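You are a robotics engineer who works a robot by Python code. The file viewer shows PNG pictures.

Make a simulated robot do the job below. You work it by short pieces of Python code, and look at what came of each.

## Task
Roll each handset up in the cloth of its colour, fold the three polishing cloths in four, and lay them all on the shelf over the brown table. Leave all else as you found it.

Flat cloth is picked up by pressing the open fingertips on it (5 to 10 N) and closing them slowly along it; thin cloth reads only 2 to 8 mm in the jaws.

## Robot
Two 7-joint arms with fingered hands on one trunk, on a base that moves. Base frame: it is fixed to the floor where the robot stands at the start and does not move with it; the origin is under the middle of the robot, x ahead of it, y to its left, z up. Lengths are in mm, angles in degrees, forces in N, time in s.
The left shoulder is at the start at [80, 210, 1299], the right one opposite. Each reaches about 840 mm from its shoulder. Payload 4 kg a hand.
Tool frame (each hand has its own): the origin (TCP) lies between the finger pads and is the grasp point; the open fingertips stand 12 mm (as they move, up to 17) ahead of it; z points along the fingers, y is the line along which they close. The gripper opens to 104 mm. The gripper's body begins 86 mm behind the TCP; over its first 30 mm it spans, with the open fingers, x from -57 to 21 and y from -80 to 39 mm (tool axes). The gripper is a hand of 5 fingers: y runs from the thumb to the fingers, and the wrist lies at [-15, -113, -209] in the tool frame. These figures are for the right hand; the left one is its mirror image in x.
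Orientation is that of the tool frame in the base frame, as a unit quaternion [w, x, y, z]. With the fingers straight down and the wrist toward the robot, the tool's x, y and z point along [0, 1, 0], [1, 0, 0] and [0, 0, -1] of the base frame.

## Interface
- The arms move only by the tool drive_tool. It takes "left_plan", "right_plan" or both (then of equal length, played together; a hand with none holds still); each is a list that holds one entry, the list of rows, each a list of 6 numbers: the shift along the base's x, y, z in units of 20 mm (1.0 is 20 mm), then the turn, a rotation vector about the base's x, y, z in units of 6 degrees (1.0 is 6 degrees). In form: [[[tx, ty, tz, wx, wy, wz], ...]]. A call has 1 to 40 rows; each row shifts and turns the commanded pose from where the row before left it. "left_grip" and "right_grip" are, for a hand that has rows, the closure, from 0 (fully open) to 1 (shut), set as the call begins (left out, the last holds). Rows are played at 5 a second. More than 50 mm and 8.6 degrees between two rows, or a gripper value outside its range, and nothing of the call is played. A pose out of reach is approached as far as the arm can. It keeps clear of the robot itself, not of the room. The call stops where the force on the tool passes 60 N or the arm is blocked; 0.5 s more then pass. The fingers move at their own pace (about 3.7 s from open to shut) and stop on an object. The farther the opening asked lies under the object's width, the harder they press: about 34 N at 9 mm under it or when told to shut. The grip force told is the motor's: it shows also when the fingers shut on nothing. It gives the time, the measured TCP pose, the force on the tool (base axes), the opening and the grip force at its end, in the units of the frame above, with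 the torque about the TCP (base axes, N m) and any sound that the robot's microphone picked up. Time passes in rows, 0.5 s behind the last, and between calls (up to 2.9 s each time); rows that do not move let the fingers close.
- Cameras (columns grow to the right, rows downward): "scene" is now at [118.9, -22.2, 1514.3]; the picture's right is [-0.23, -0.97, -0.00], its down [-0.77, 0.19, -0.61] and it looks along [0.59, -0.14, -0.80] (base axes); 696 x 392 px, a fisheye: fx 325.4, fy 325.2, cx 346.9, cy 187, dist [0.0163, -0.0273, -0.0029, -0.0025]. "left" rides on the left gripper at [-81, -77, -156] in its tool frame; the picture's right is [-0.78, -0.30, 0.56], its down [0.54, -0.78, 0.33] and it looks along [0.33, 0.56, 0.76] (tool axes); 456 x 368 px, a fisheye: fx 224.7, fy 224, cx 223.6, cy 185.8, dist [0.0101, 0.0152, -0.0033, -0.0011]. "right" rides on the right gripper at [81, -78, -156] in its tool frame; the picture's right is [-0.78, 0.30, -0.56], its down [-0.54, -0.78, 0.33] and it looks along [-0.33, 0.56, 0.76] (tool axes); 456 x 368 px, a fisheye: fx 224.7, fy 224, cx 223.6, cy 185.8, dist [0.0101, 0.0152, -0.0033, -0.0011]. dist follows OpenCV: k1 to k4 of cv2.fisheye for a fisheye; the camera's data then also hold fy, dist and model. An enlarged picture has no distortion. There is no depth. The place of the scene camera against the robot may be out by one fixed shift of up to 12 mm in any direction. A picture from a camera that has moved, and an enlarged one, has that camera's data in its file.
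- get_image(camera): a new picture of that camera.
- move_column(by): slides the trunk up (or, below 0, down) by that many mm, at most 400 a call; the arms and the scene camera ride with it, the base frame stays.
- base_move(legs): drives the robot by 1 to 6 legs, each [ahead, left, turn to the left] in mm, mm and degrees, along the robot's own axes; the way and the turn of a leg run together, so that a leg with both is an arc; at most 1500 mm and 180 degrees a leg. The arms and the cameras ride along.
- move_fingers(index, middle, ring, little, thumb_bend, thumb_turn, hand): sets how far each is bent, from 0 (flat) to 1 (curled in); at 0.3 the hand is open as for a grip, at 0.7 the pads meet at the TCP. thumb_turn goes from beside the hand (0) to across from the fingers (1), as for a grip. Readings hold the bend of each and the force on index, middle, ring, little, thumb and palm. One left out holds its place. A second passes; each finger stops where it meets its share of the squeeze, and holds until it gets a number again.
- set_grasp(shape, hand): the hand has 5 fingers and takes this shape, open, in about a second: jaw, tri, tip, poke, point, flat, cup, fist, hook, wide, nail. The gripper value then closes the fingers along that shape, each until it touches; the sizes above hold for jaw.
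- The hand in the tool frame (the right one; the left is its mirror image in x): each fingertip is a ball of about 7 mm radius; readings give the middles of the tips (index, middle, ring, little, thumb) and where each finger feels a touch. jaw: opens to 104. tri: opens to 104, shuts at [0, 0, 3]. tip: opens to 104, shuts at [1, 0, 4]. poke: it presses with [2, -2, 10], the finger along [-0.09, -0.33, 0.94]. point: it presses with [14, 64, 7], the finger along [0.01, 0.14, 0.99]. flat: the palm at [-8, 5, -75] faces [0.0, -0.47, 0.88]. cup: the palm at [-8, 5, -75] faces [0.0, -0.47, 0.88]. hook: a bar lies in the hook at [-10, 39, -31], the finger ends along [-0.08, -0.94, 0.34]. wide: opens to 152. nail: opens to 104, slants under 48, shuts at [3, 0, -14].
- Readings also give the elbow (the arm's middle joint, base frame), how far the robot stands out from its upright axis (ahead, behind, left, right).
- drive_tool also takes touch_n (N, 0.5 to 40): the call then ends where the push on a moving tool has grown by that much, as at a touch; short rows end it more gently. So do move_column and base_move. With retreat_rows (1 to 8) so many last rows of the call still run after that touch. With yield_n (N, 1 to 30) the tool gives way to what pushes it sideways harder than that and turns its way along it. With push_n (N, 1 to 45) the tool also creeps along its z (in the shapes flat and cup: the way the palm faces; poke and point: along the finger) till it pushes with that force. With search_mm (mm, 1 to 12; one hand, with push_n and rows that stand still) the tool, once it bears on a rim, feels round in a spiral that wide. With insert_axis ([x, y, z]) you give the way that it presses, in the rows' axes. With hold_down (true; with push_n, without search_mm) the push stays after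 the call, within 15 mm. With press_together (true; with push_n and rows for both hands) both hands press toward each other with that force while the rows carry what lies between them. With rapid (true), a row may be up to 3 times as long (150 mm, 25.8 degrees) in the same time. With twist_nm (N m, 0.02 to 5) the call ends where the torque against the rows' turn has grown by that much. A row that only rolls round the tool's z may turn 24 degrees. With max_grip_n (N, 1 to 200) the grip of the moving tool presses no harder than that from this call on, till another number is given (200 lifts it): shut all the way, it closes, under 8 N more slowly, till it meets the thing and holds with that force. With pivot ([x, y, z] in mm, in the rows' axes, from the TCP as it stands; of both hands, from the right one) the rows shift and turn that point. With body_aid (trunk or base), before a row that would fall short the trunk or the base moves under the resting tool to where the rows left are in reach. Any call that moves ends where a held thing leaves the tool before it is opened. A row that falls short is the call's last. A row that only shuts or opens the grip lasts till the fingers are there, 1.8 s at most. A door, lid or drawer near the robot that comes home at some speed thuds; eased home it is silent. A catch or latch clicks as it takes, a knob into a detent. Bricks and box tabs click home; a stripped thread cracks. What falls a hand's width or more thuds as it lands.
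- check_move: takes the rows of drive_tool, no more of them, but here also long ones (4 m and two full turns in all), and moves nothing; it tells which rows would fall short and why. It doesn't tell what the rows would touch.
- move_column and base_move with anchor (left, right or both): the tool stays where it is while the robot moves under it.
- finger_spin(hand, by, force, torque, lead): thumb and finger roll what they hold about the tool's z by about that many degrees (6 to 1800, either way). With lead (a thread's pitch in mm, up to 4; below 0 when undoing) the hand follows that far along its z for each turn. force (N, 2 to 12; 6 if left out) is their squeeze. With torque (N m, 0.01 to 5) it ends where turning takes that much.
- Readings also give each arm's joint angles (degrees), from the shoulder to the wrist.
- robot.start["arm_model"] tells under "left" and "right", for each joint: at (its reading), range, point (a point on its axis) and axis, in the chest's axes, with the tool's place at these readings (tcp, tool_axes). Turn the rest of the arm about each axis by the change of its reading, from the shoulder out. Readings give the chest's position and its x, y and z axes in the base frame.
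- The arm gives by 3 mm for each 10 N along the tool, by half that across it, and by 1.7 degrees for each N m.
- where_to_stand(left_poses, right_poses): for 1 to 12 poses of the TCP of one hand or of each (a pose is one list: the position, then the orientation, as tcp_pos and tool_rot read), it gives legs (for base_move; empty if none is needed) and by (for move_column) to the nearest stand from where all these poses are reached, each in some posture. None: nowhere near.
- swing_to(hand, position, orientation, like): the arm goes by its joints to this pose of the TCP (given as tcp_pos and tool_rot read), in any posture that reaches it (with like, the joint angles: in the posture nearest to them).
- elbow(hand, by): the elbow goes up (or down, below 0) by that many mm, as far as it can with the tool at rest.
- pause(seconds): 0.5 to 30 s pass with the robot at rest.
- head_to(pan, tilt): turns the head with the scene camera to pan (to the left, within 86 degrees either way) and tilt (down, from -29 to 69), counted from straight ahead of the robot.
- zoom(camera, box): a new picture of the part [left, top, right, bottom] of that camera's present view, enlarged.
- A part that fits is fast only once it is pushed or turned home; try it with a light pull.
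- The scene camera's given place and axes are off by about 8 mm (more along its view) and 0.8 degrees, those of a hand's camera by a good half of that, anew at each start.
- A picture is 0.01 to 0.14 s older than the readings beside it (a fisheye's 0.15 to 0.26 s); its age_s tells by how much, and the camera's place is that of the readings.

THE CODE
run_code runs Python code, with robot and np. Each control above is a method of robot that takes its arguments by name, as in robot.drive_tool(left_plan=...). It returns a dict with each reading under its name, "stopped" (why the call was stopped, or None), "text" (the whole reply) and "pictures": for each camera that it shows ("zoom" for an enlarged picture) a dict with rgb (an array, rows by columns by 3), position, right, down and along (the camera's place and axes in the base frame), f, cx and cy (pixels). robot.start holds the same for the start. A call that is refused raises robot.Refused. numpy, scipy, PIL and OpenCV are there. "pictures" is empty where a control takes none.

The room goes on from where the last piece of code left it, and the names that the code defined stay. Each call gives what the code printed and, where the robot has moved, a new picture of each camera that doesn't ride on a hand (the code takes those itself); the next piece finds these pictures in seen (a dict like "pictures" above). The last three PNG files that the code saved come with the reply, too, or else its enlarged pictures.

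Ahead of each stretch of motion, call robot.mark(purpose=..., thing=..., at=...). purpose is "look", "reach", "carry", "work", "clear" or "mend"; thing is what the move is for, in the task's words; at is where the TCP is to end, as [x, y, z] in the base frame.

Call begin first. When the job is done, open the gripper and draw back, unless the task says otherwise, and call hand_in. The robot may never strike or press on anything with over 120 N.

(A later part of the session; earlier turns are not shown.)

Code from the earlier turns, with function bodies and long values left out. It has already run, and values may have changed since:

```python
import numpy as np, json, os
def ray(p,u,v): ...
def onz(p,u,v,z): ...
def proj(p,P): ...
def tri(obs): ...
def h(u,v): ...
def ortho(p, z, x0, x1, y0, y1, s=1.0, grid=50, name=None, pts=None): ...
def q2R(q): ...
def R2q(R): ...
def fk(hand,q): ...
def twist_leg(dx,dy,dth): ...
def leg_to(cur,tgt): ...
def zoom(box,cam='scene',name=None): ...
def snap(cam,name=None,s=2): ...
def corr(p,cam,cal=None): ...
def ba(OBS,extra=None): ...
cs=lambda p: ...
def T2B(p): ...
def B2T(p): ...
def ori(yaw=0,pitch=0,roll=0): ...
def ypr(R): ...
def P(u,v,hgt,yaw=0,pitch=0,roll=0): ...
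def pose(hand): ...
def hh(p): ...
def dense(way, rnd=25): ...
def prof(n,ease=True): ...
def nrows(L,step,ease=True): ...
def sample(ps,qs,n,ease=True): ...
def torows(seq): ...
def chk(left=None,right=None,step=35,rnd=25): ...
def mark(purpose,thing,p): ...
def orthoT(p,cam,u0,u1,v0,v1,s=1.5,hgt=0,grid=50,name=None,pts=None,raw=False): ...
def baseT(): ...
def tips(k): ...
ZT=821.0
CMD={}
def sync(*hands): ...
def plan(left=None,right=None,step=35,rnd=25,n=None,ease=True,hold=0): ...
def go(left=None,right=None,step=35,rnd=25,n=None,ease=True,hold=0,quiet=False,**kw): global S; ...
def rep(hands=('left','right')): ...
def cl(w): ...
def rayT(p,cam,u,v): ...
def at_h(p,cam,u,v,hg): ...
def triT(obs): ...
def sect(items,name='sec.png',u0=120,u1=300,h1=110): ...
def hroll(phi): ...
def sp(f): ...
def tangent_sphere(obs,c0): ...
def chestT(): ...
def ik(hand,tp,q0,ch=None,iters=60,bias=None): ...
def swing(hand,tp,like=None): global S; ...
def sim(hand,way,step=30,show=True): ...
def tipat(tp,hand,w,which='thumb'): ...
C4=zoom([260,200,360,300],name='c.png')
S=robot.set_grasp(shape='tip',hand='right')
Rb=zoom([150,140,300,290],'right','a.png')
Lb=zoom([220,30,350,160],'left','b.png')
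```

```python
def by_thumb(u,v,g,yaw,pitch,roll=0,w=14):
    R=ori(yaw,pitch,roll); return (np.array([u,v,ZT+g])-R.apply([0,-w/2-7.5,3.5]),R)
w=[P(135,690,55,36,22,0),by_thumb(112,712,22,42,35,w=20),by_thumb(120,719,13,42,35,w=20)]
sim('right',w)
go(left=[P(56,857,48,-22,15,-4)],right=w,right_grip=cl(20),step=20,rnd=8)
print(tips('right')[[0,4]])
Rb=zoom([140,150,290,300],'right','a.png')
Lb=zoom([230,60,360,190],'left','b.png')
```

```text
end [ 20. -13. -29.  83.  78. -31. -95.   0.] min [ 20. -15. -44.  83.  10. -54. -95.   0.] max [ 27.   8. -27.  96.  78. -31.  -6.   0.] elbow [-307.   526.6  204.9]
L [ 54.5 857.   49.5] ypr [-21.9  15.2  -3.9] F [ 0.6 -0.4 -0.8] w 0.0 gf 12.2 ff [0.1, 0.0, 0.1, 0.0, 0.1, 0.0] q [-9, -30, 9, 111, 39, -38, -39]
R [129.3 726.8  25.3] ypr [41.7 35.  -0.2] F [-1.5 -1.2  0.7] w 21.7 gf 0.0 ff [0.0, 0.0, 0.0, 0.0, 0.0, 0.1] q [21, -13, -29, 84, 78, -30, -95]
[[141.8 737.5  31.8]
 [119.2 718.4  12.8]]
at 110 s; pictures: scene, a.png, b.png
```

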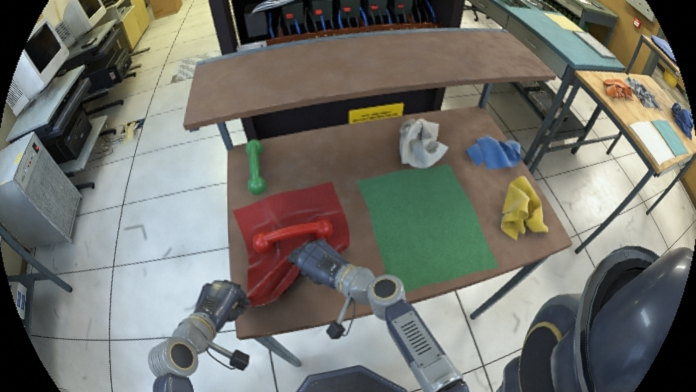

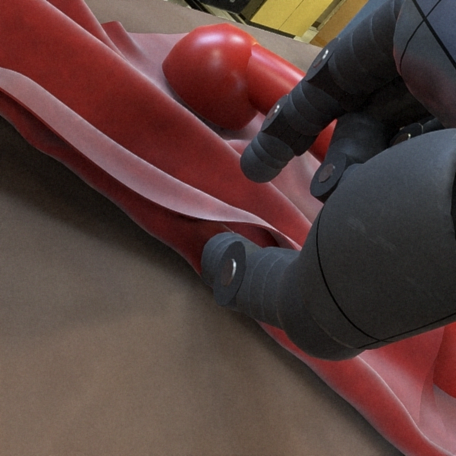

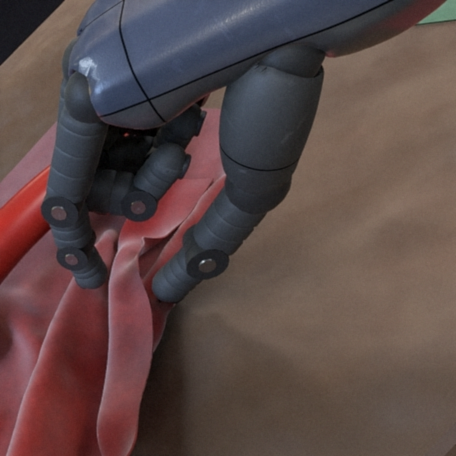

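```python
go(right=[by_thumb(139,732,12.5,42,35,w=20)],n=4)
print(tips('right')[[0,4]])
Rb=zoom([140,150,290,300],'right','a.png')
Lb=zoom([230,60,360,190],'left','b.png')
```

```text
R [148.4 739.7  24.3] ypr [41.7 35.  -0.1] F [-0.5 -0.6 -0.1] w 21.7 gf 0.0 ff [0.1, 0.0, 0.0, 0.1, 0.0, 0.1] q [20, -8, -33, 80, 78, -26, -92]
[[160.9 750.4  30.8]
 [138.3 731.4  11.8]]
at 111 s; pictures: scene, a.png, b.png
```

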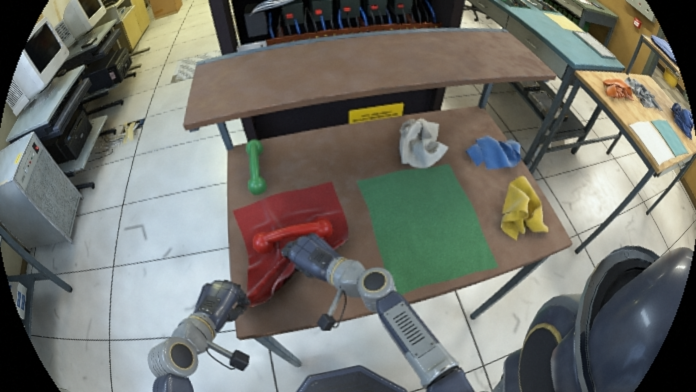

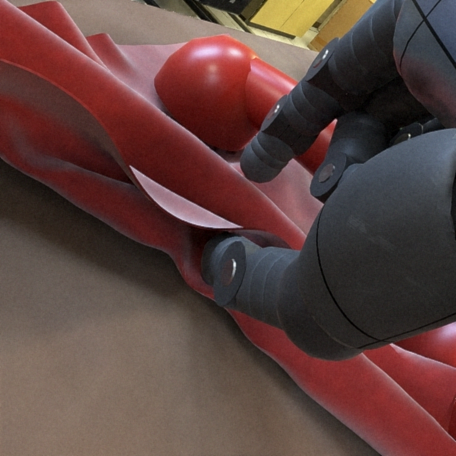

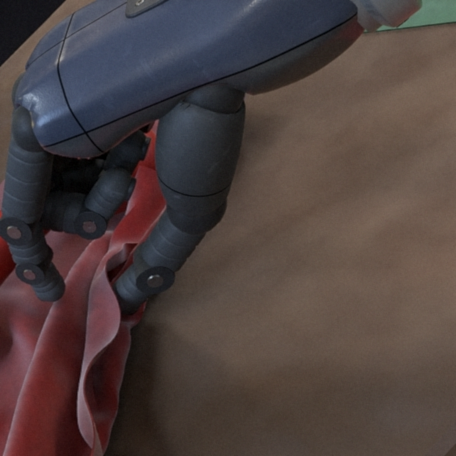

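```python
go(right=[by_thumb(124,718,17,42,35,w=20),by_thumb(125,690,40,40,32,w=20),by_thumb(150,664,45,38,30,w=20)],step=18,rnd=8,right_grip=cl(26))
print(tips('right')[[0,4]])
Rb=zoom([140,150,290,300],'right','a.png')
Lb=zoom([225,50,335,160],'left','b.png')
```

```text
R [160.7 672.   56.2] ypr [37.9 30.1 -0.3] F [-0.4 -0.2  0.4] w 27.0 gf 0.1 ff [0.0, 0.0, 0.0, 0.1, 0.0, 0.0] q [22, -10, -25, 91, 58, -37, -72]
[[175.3 683.3  62.3]
 [147.  661.9  43.7]]
at 113 s; pictures: scene, a.png, b.png
```

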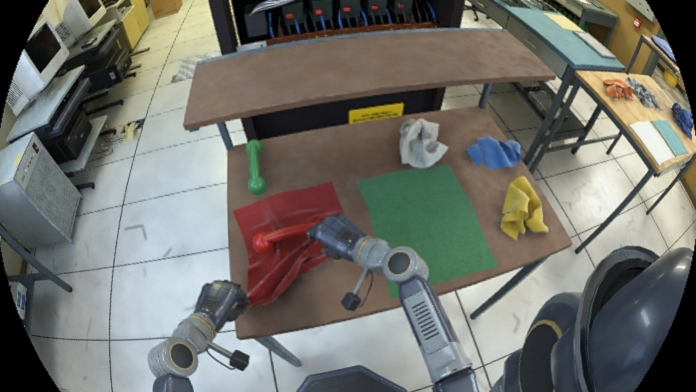

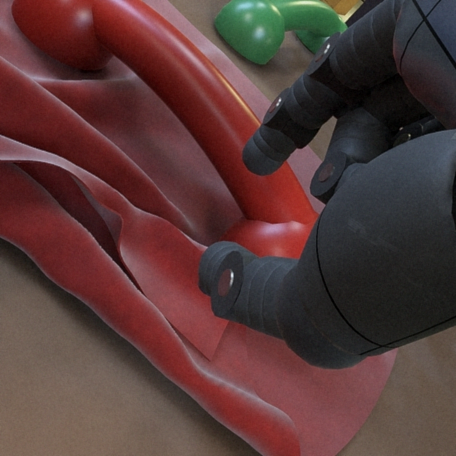

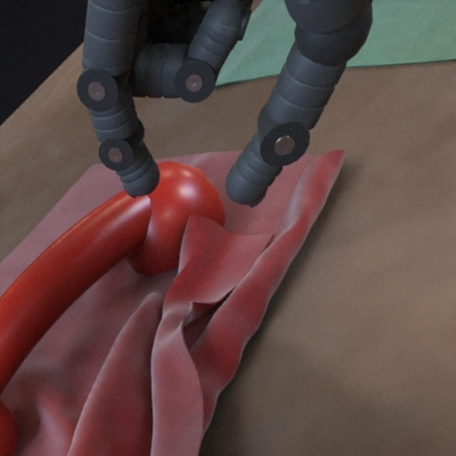

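```python
go(right=[by_thumb(163,667,30,38,16,w=26),by_thumb(163,667,11,38,14,w=26)],step=14,rnd=5)
print(tips('right')[[0,4]])
Lb=zoom([225,50,335,160],'left','a.png')
go(right=[P(177,678,15,38,14,0)],n=5,hold=2,right_grip=1,max_grip_n=12)
print(tips('right')[[0,4]],S['right_fingertips'])
Rb=zoom([140,150,290,300],'right','b.png')
Lb=zoom([225,50,335,160],'left','c.png')
```

```text
R [178.4 678.3  21.5] ypr [37.8 14.8 -0.4] F [-0.4 -1.5  9.1] w 27.0 gf 0.1 ff [0.1, 6.7, 0.1, 0.1, 0.1, 0.0] q [19, 2, -32, 85, 30, -41, -39]
[[193.8 690.2  22.5]
 [162.5 666.6  13.9]]
R [179.4 678.2  21.2] ypr [37.8 14.9 -0.7] F [ 2.5  0.8 12. ] w 0.0 gf 12.2 ff [0.0, 10.4, 0.0, 0.0, 0.1, 0.0] q [19, 2, -32, 85, 30, -41, -39]
[[182.3 682.6  18.4]
 [177.3 674.8  16.2]] [[1.8, 4.1, 4.0], [-8.5, 0.1, -52.6], [-24.1, -6.6, -63.5], [-36.5, -7.0, -69.0], [-1.4, -4.9, 3.9]]
at 118 s; pictures: scene, a.png, b.png, c.png
```

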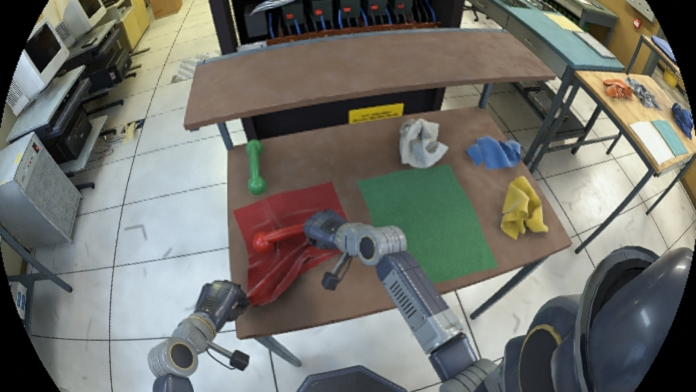

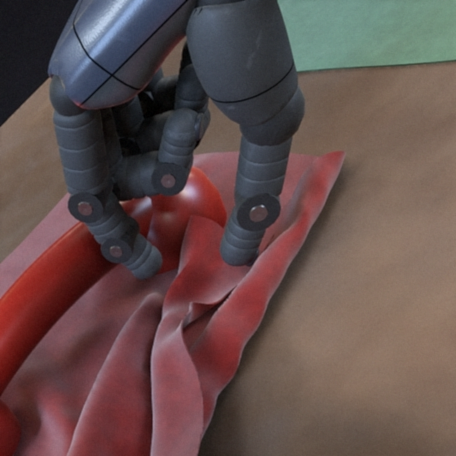

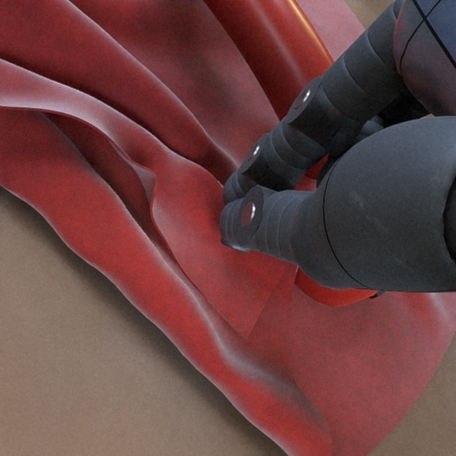

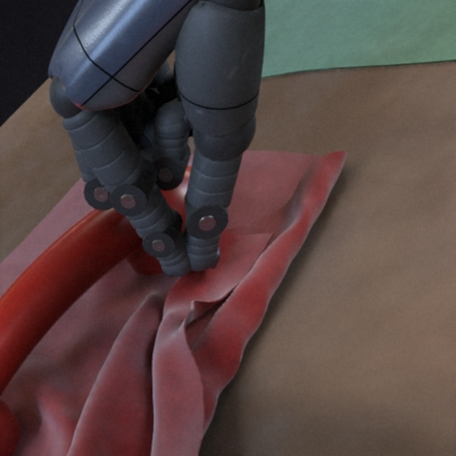

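```python
go(right=[P(178,682,50,36,26,0)],n=5,right_grip=cl(12),quiet=True)
S=robot.set_grasp(shape='poke',hand='right'); print(S['right_fingertips'],S['right_bend'])
ft=np.array(S['right_fingertips'][0])
def by_tip(u,v,g,yaw,pitch,roll=0,ft=None):
    R=ori(yaw,pitch,roll); return (np.array([u,v,ZT+g])-R.apply(ft),R)
go(right=[by_tip(192,694,40,34,28,0,ft),by_tip(194,694,10.5,34,28,0,ft)],step=12,rnd=4)
print(tips('right'))
Lb=zoom([225,50,335,160],'left','a.png')
Rb=zoom([140,150,290,300],'right','b.png')
```

```text
[[2.3, 3.5, 3.9], [-8.3, -2.9, -43.4], [-25.6, -7.5, -50.5], [-39.3, -9.2, -55.1], [11.5, -0.9, -38.3]] [0.7, 0.91, 0.92, 0.92, 1.0, 0.92]
R [191.7 689.   11.7] ypr [33.9 28.1 -0.4] F [-2.4 -0.3  1.5] w 0.0 gf 0.0 ff [0.0, 0.6, 0.1, 0.0, 0.0, 0.0] q [18, -2, -30, 78, 57, -23, -65]
[[192.  690.9   8.6]
 [174.6 667.   51.1]
 [179.4 650.7  57.2]
 [180.9 639.1  62. ]
 [170.4 681.4  46.9]]
at 123 s; pictures: scene, a.png, b.png
```

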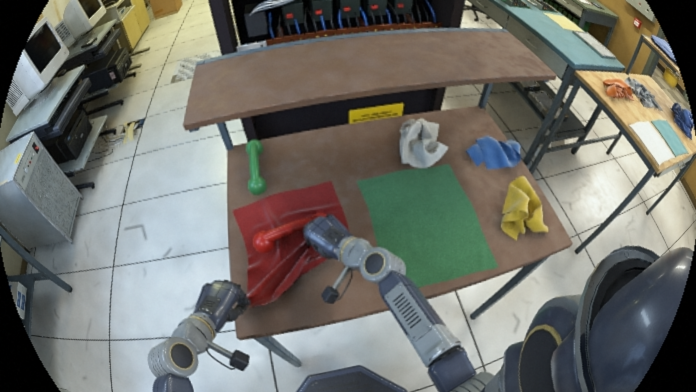

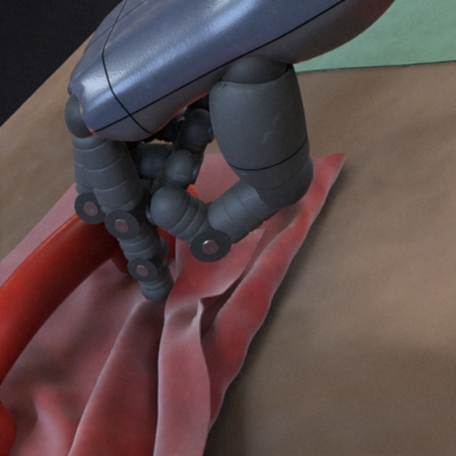

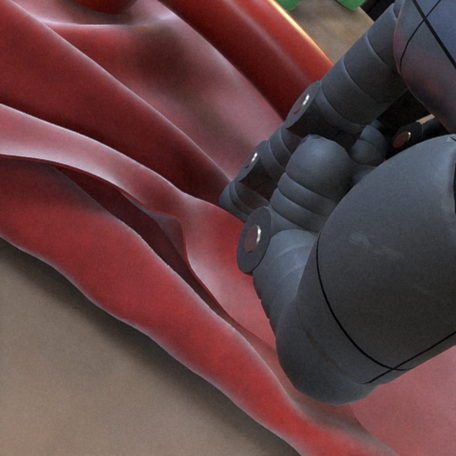

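```python
ft=np.array(S['right_fingertips'][0]); sync('right')
go(right=[by_tip(180,686,10.5,34,26,0,ft),by_tip(125,660,10.5,34,20,0,ft)],step=12,rnd=4)
print(tips('right')[0])
Lb=zoom([225,50,365,190],'left','a.png')
Rb=zoom([100,110,290,300],'right','b.png')
```

```text
R [124.2 658.1  13.3] ypr [34.  20.   0.3] F [ 0.2 -0.6  0.7] w 0.0 gf 0.1 ff [0.0, 0.0, 0.1, 0.1, 0.0, 0.0] q [24, -14, -26, 92, 42, -37, -60]
[124.  659.8  10.1]
at 125 s; pictures: scene, a.png, b.png
```

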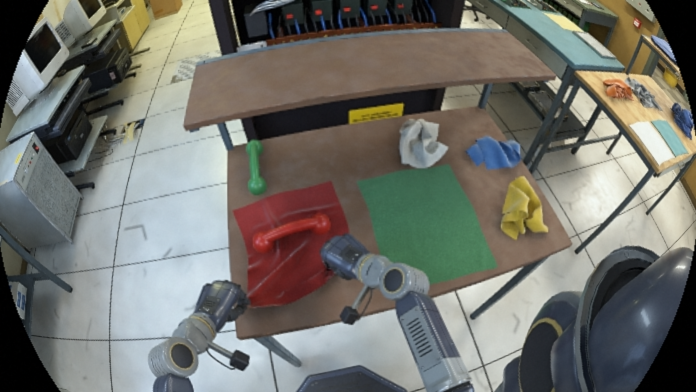

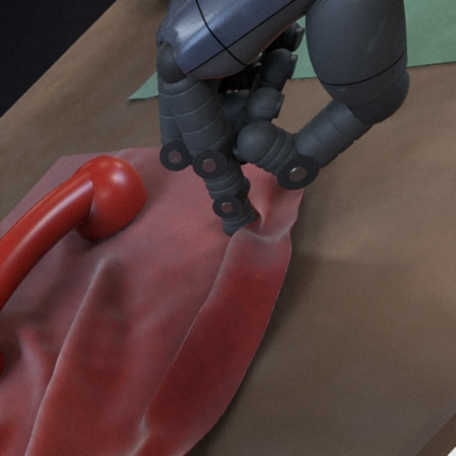

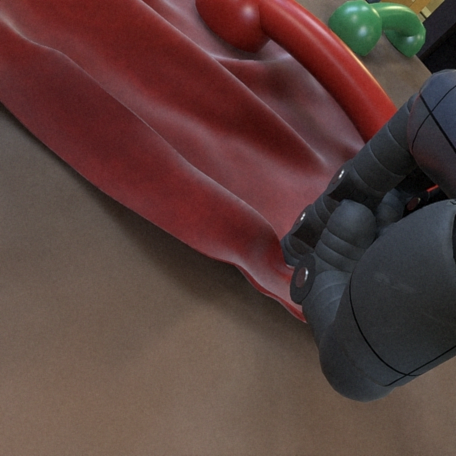

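```python
go(right=[by_tip(58,634,10,30,12,0,ft),by_tip(56,630,16,30,12,0,ft),by_tip(70,600,75,30,8,0,ft)],step=14,rnd=4)
C4=zoom([225,175,375,325],name='c.png')
orthoT(C4,'scene',0,400,540,920,s=2,name='o0.png')
Lb=zoom([225,50,405,230],'left','a.png')
```

```text
R [ 70.1 598.7  78.1] ypr [29.9  8.4  0.2] F [ 0.  -0.3 -0.8] w 0.0 gf 0.0 ff [0.1, 0.1, 0.0, 0.0, 0.0, 0.0] q [27, -21, -21, 115, 23, -60, -44]
at 128 s; pictures: scene, c.png, o0.png, a.png
```

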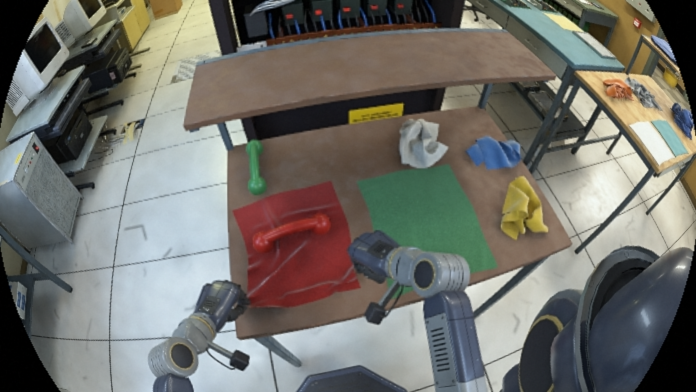

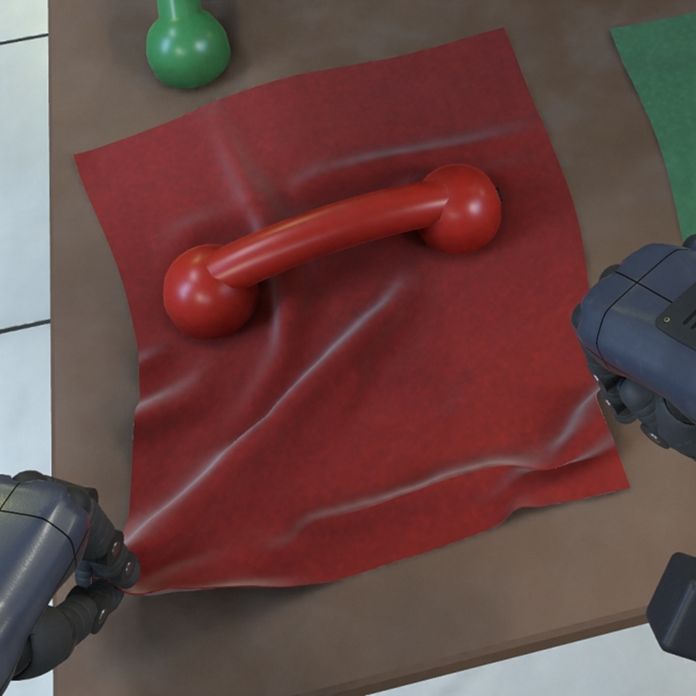

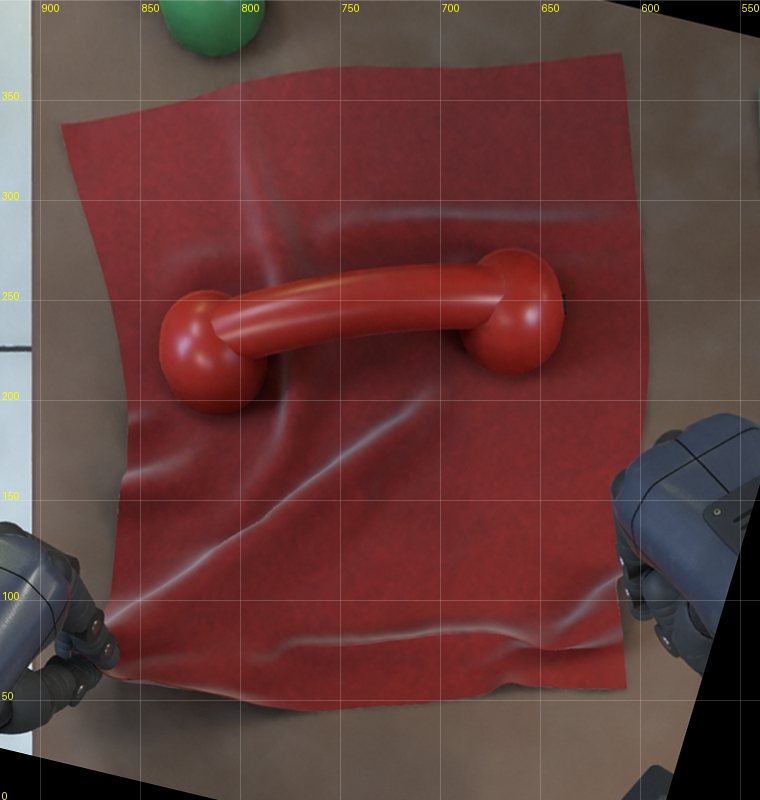

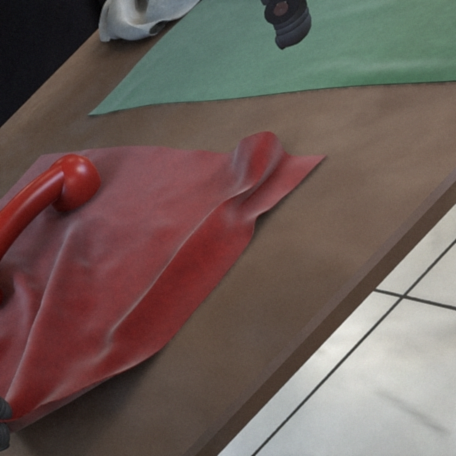

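```python
S=robot.set_grasp(shape='jaw',hand='right')
g=P(226,742,37,7.3,12,10)
mark('mend','red handset',g)
wl=[P(45,868,36,-62,25,-4)]; wr=[P(150,680,115,15,12,8),P(208,738,100,7.3,12,10)]
sim('left',wl); sim('right',wr+[g,P(166,735,40,7.3,12,10)])
chk(left=wl,right=wr+[g,P(166,735,40,7.3,12,10)])
go(left=wl,right=wr,right_grip=cl(58),step=30)
R6=snap('right','R6.png'); orthoT(R6,'right',100,350,600,900,s=2.5,hgt=36,name='o0.png')
```

```text
end [-28. -13.  47.  89.  72. -82. -92.   0.] min [-28. -29.   9.  89.  38. -82. -92.   0.] max [ -9. -13.  47. 111.  73. -38. -39.   0.] elbow [-301.   951.2  203.8]
end [ 17.   4. -53.  88. -17. -44.  39.   0.] min [ 11. -20. -53.  78. -17. -61. -44.   0.] max [ 27.  17. -22. 115.  22. -43.  45.   0.] elbow [-222.4  488.8  194.1]
every row is in reach
left fingertips at the last pose, as now bent (base frame): [[1362.0, 20.0, 857.0], [1372.0, 7.0, 854.0], [1379.0, -7.0, 856.0], [1389.0, -21.0, 867.0], [1373.0, 19.0, 852.0]]
right fingertips at the last pose, as now bent (base frame): [[1240.0, -153.0, 871.0], [1224.0, -156.0, 867.0], [1208.0, -155.0, 867.0], [1188.0, -150.0, 880.0], [1226.0, -40.0, 846.0]]
L [ 43.6 867.1  37.6] ypr [-62.  25.  -4.] F [ 1.3 -1.7 -0.3] w 0.0 gf 12.1 ff [0.0, 0.0, 0.1, 0.1, 0.0, 0.1] q [-27, -14, 46, 90, 73, -82, -92]
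R [207.7 737.9  99.1] ypr [ 7.5 11.9 10. ] F [-1.7 -0.1  2. ] w 58.5 gf 0.1 ff [0.0, 0.0, 0.1, 0.0, 0.1, 0.0] q [13, 17, -53, 90, -8, -55, 41]
at 132 s; pictures: scene, R6.png, o0.png
```

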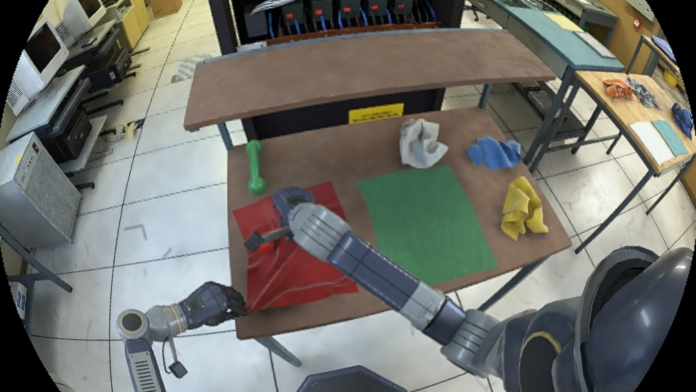

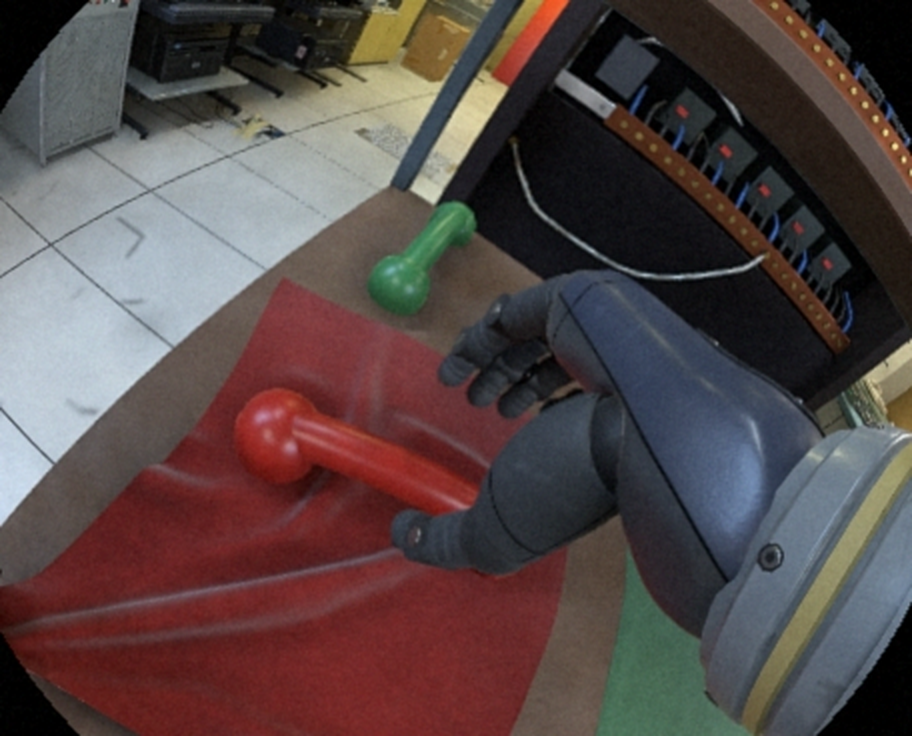

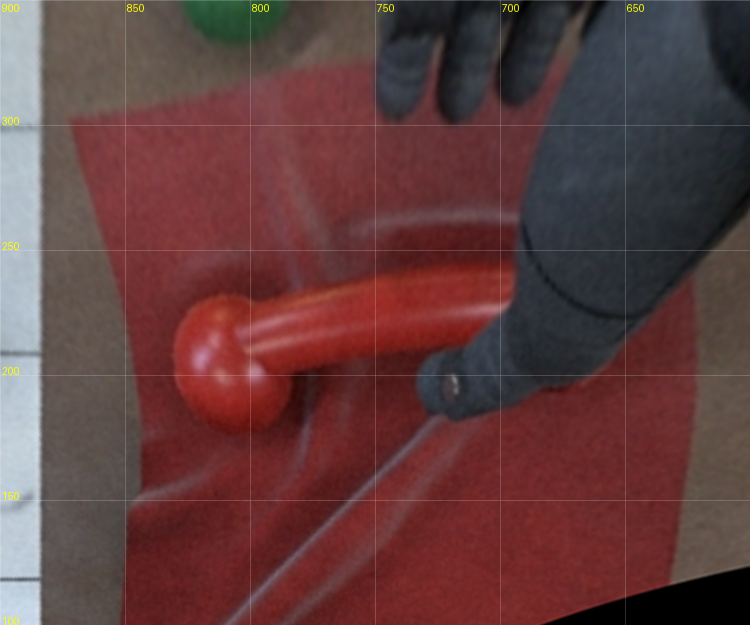

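```python
go(right=[P(225,742,37,7.3,12,10)],step=22,quiet=True)
go(right=[CMD['right']],n=6,right_grip=1,max_grip_n=25)
print(S['right_fingertips'])
if S['right_grip_width']>18:
    go(right=[P(220,741,66,7,12,10),P(172,737,66,6,12,10),P(168,737,39,6,12,10)],step=18,rnd=12)
R6=snap('right','R6.png')
```

```text
R [224.2 742.1  36.7] ypr [ 7.5 11.9 10. ] F [-0.9 -0.4  1.9] w 20.9 gf 25.1 ff [13.7, 6.4, 2.5, 1.0, 23.4, 0.1] q [10, 18, -52, 77, -11, -43, 46]
[[4.0, 19.1, 3.9], [-10.1, 17.0, 3.2], [-28.4, 15.3, 0.3], [-42.3, 14.6, -12.6], [1.5, -19.6, 3.3]]
R [167.2 737.5  39.1] ypr [ 5.9 11.8 10.2] F [ 1.4 -1.1 -0.5] w 20.1 gf 25.4 ff [13.0, 6.3, 3.3, 1.7, 24.5, 0.0] q [14, 4, -51, 88, -19, -45, 43]
at 138 s; pictures: scene, R6.png
```

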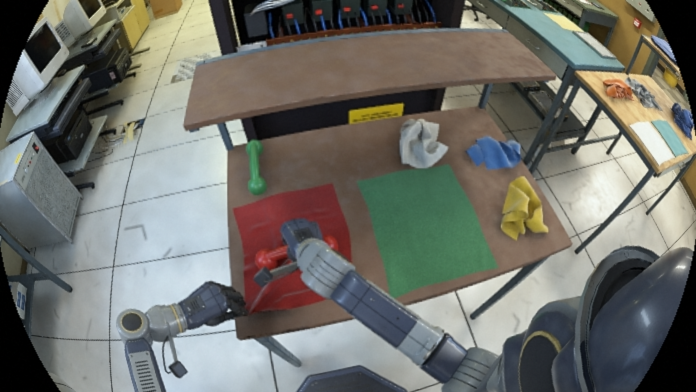

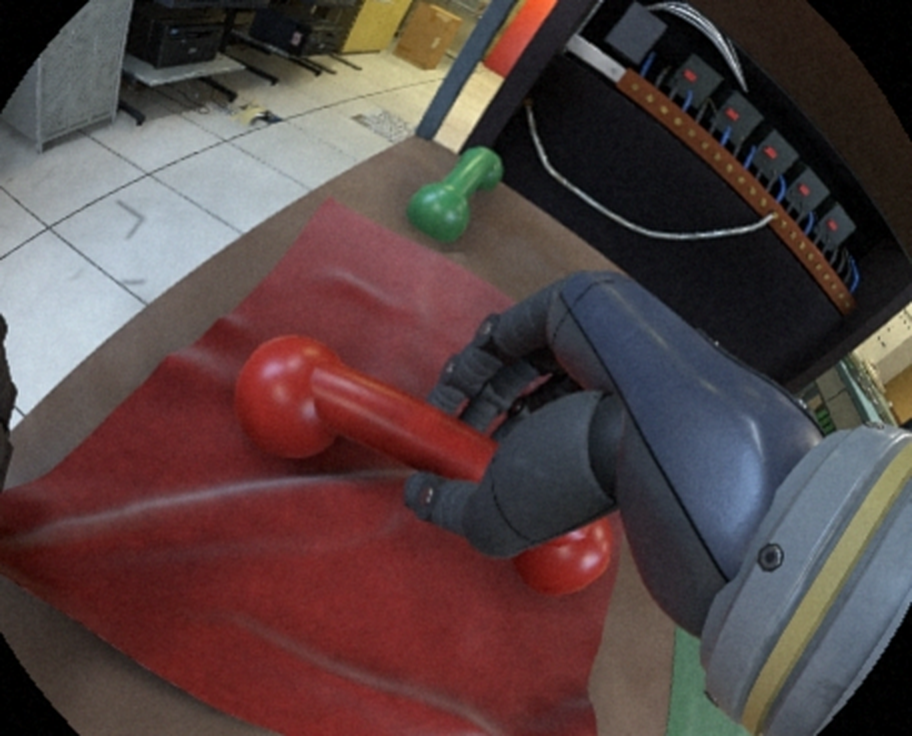

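```python
go(right=[P(168,737,36.5,6,12,10)],n=3,right_grip=cl(46),quiet=True)
mark('reach','red cloth',P(68,636,12))
wr=[P(158,732,85,10,10,8),P(95,650,85,55,3,4),P(68,636,50,82,0,3)]
sim('right',wr+[P(68,636,12,82,0,3)])
go(right=wr,step=38,rnd=20)
R6=snap('right','R6.png'); orthoT(R6,'right',0,220,560,780,s=3.5,hgt=1,name='o0.png')
```

```text
end [ 34.   6. -40.  86.  41. -85. -76.   0.] min [ 14.  -0. -51.  86. -19. -89. -76.   0.] max [ 34.   7. -39. 103.  41. -44.  43.   0.] elbow [-219.9  487.4  194.3]
R [ 67.7 635.6  50.4] ypr [82.2  0.   3.1] F [1.5 0.5 1.7] w 44.5 gf 0.1 ff [0.0, 0.0, 0.0, 0.1, 0.0, 0.0] q [30, 7, -37, 93, 41, -91, -72]
at 143 s; pictures: scene, R6.png, o0.png
```

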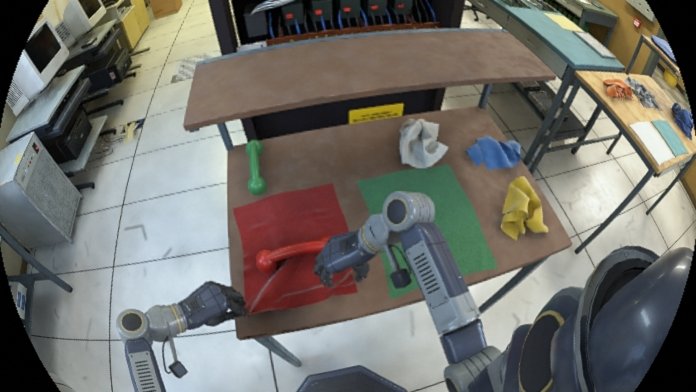

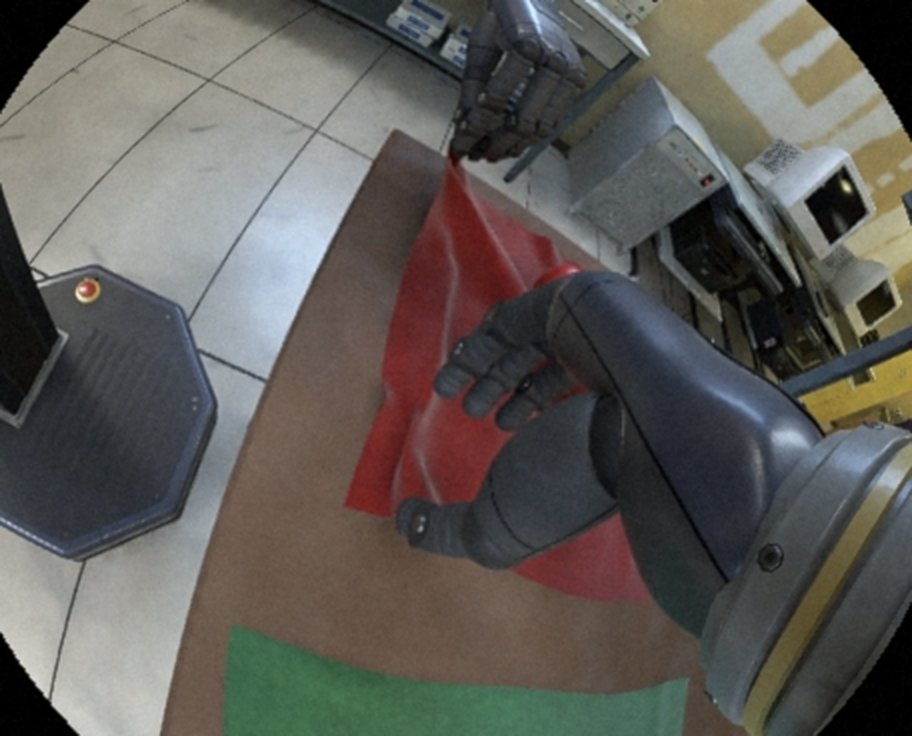

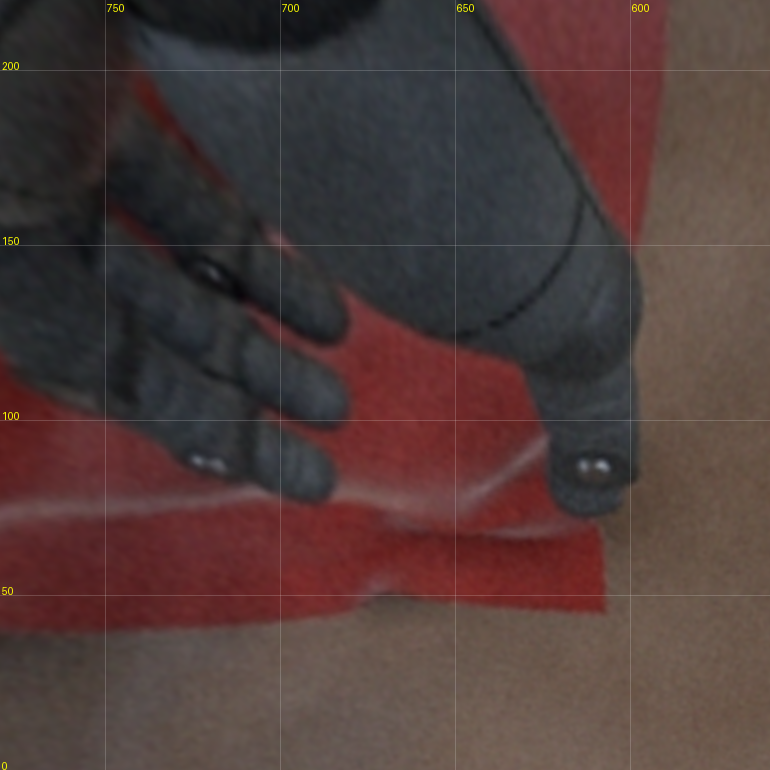

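```python
go(right=[P(58,637,25,84,1,-3),P(58,637,9.0,84,1,-3)],n=5,right_grip=cl(32),hold=1)
print(tips('right'))
Ra=zoom([140,150,290,300],'right','a.png')
go(right=[P(58,640,9.0,84,1,-3)],n=6,hold=2,right_grip=1,max_grip_n=12)
print(S['right_fingertips'])
Rb=zoom([140,150,290,300],'right','b.png')
```

```text
R [ 57.3 637.2  11.6] ypr [84.   0.9 -2.9] F [ 1.1 -1.   8.6] w 32.7 gf 0.0 ff [0.0, 0.1, 0.1, 0.1, 1.7, 0.0] q [32, -1, -35, 92, 37, -83, -84]
[[ 54.3 659.7   8.6]
 [ 71.1 658.5   8.2]
 [ 87.4 658.5  12.6]
 [101.6 658.2  26.5]
 [ 55.6 615.    9.7]]
R [ 57.6 639.4  11.9] ypr [84.   0.9 -2.9] F [-0.8 -1.8  6.8] w 0.0 gf 12.0 ff [0.0, 0.1, 0.0, 0.0, 0.1, 0.1] q [32, -1, -35, 92, 37, -83, -84]
[[6.7, 2.6, 4.1], [-10.8, -1.2, 4.6], [-27.6, -1.2, -0.2], [-42.8, 2.2, -12.4], [-1.4, -3.4, 4.2]]
at 148 s; pictures: scene, a.png, b.png
```

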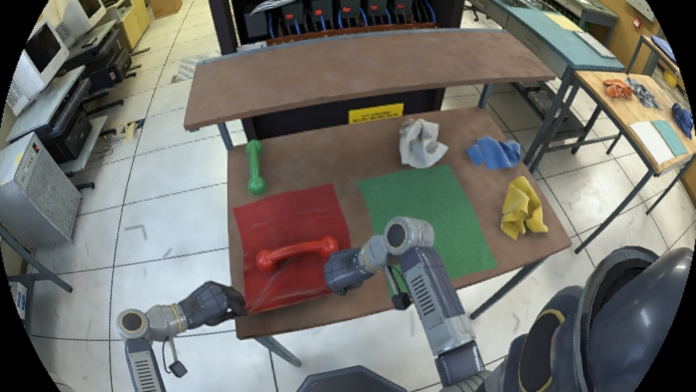

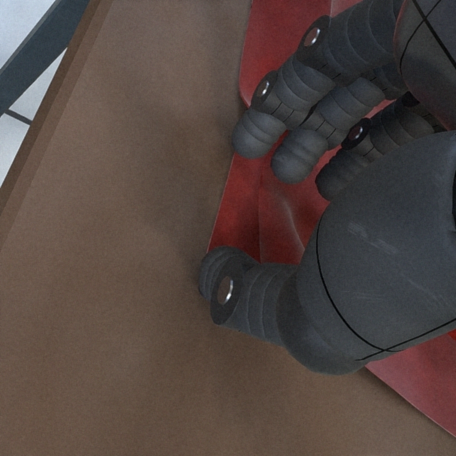

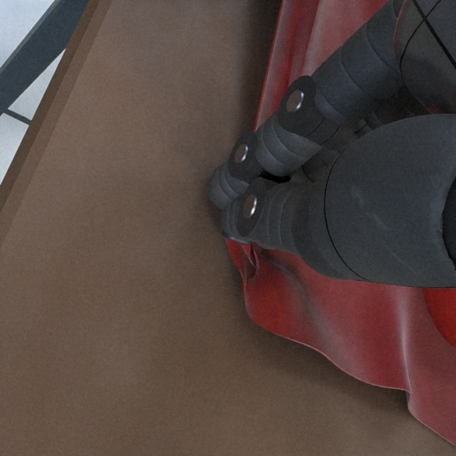

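```python
mark('work','red cloth',P(55,628,48))
go(right=[P(56,636,30,80,1,-3),P(55,628,48,75,3,0)],n=5)
print(S['right_fingertips'])
R6=snap('right','R6.png'); C4=zoom([225,175,375,325],name='c.png')
```

```text
R [ 54.3 627.8  48.3] ypr [75.1  2.8  0.2] F [ 1.3 -0.2  1.1] w 0.0 gf 2.7 ff [0.0, 0.0, 0.1, 0.0, 0.0, 0.0] q [34, -3, -32, 100, 37, -88, -76]
[[6.4, 4.0, 4.9], [-11.1, 2.0, 4.0], [-27.7, 3.7, -0.4], [-43.4, 5.4, -12.5], [-1.2, -5.4, 3.2]]
at 150 s; pictures: scene, R6.png, c.png
```

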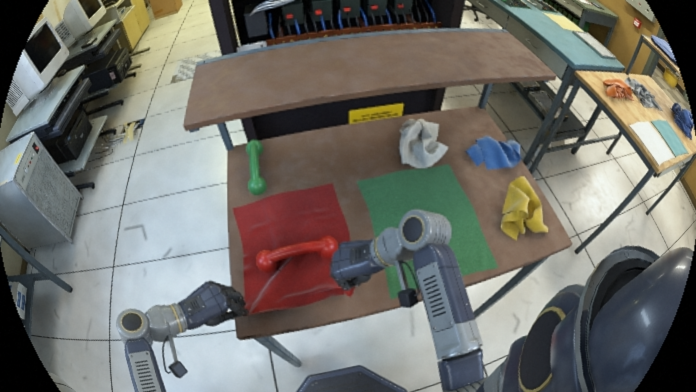

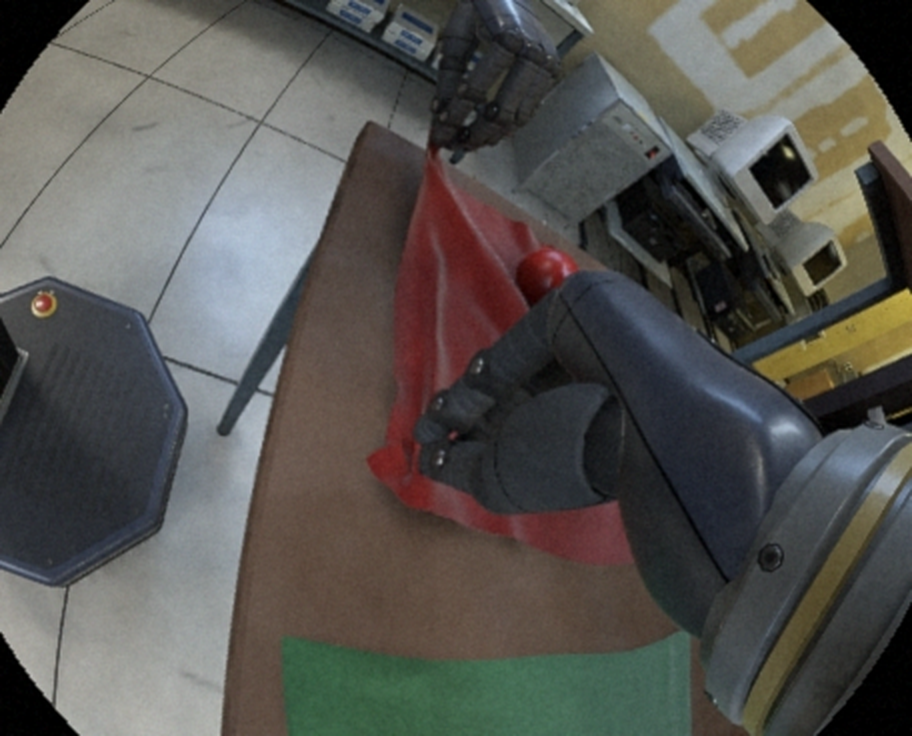

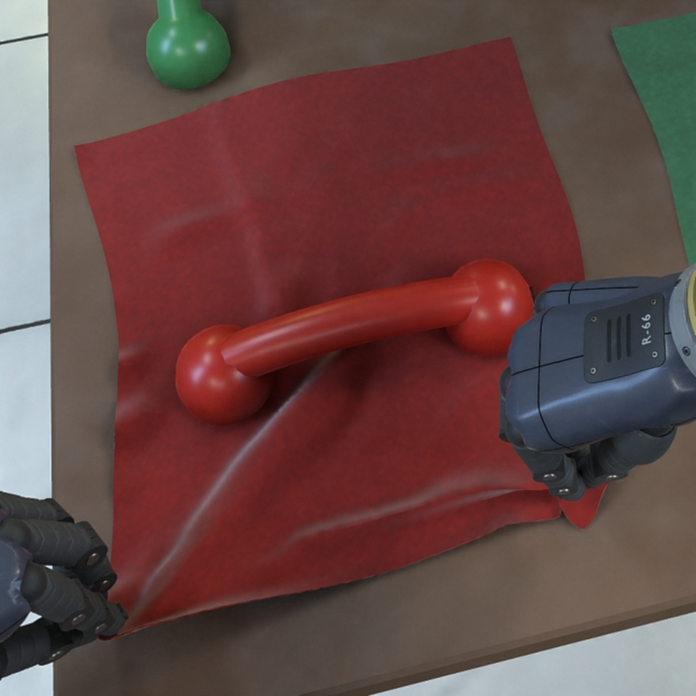

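```python
Ra=zoom([160,170,280,290],'right','a.png')
C4=zoom([320,265,370,315],name='c.png')
L6=snap('left','L6.png')
```

```text
at 152 s; pictures: a.png, c.png, L6.png
```

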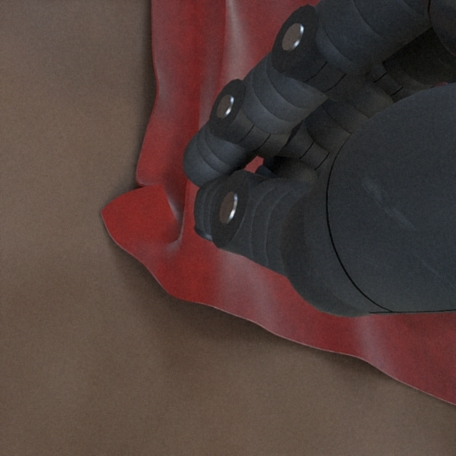

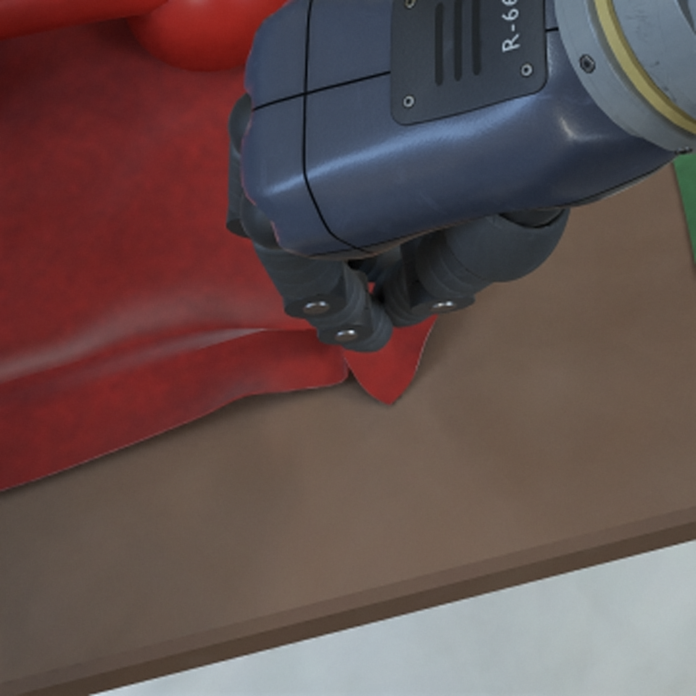

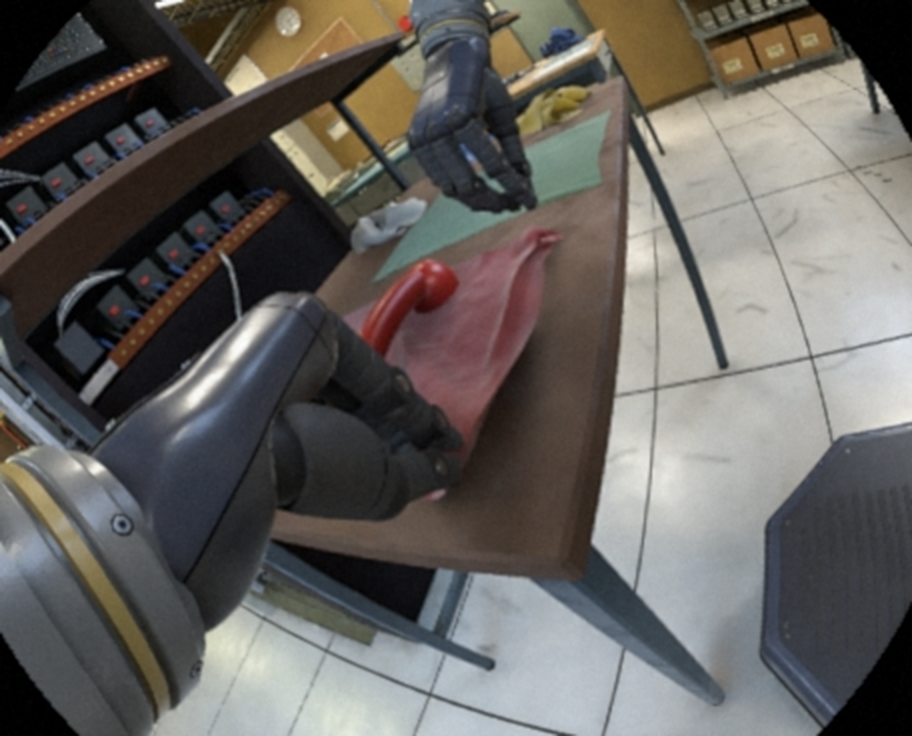

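```python
mark('mend','red cloth',P(76,641,10))
go(right=[P(72,638,45,35,1,2),P(76,641,28,28,1,2),P(76,641,9,28,1,2)],right_grip=cl(44),step=30,rnd=10,hold=1)
print(tips('right'))
Ra=zoom([140,150,290,300],'right','a.png')
go(right=[P(76,641,9.0,28,1,2)],n=9,right_grip=1,max_grip_n=12)
print(S['right_fingertips'])
Rb=zoom([140,150,290,300],'right','b.png')
go(right=[P(76,638,30,28,3,2),P(74,632,50,28,5,2)],n=5)
R6=snap('right','R6.png')
```

```text
R [ 74.7 641.   12.1] ypr [28.   0.9  2.3] F [ 0.6 -0.5 10.4] w 42.9 gf 0.0 ff [0.1, 0.1, 0.0, 0.0, 0.0, 0.0] q [42, -19, -43, 101, 10, -56, -35]
[[ 97.5 660.2   8.8]
 [105.4 645.4   8.3]
 [114.7 630.6  11.8]
 [122.4 618.5  22.6]
 [ 48.2 627.1   8.8]]
R [ 74.8 641.2  12. ] ypr [27.9  1.   2.3] F [-1.  -0.4  8.2] w 0.0 gf 11.9 ff [0.0, 0.0, 0.0, 0.0, 0.8, 0.0] q [42, -19, -43, 101, 10, -55, -35]
[[9.3, 0.8, 3.9], [-11.7, 4.4, 4.4], [-27.4, -0.4, -0.2], [-41.6, 2.5, -12.7], [-1.1, -8.6, 3.3]]
R [ 72.6 632.8  50.3] ypr [27.7  4.7  2.3] F [-0.1  1.1  0.5] w 0.0 gf 12.0 ff [0.0, 0.0, 0.0, 0.0, 0.0, 0.0] q [40, -22, -38, 109, 13, -58, -39]
at 160 s; pictures: scene, a.png, b.png, R6.png
```

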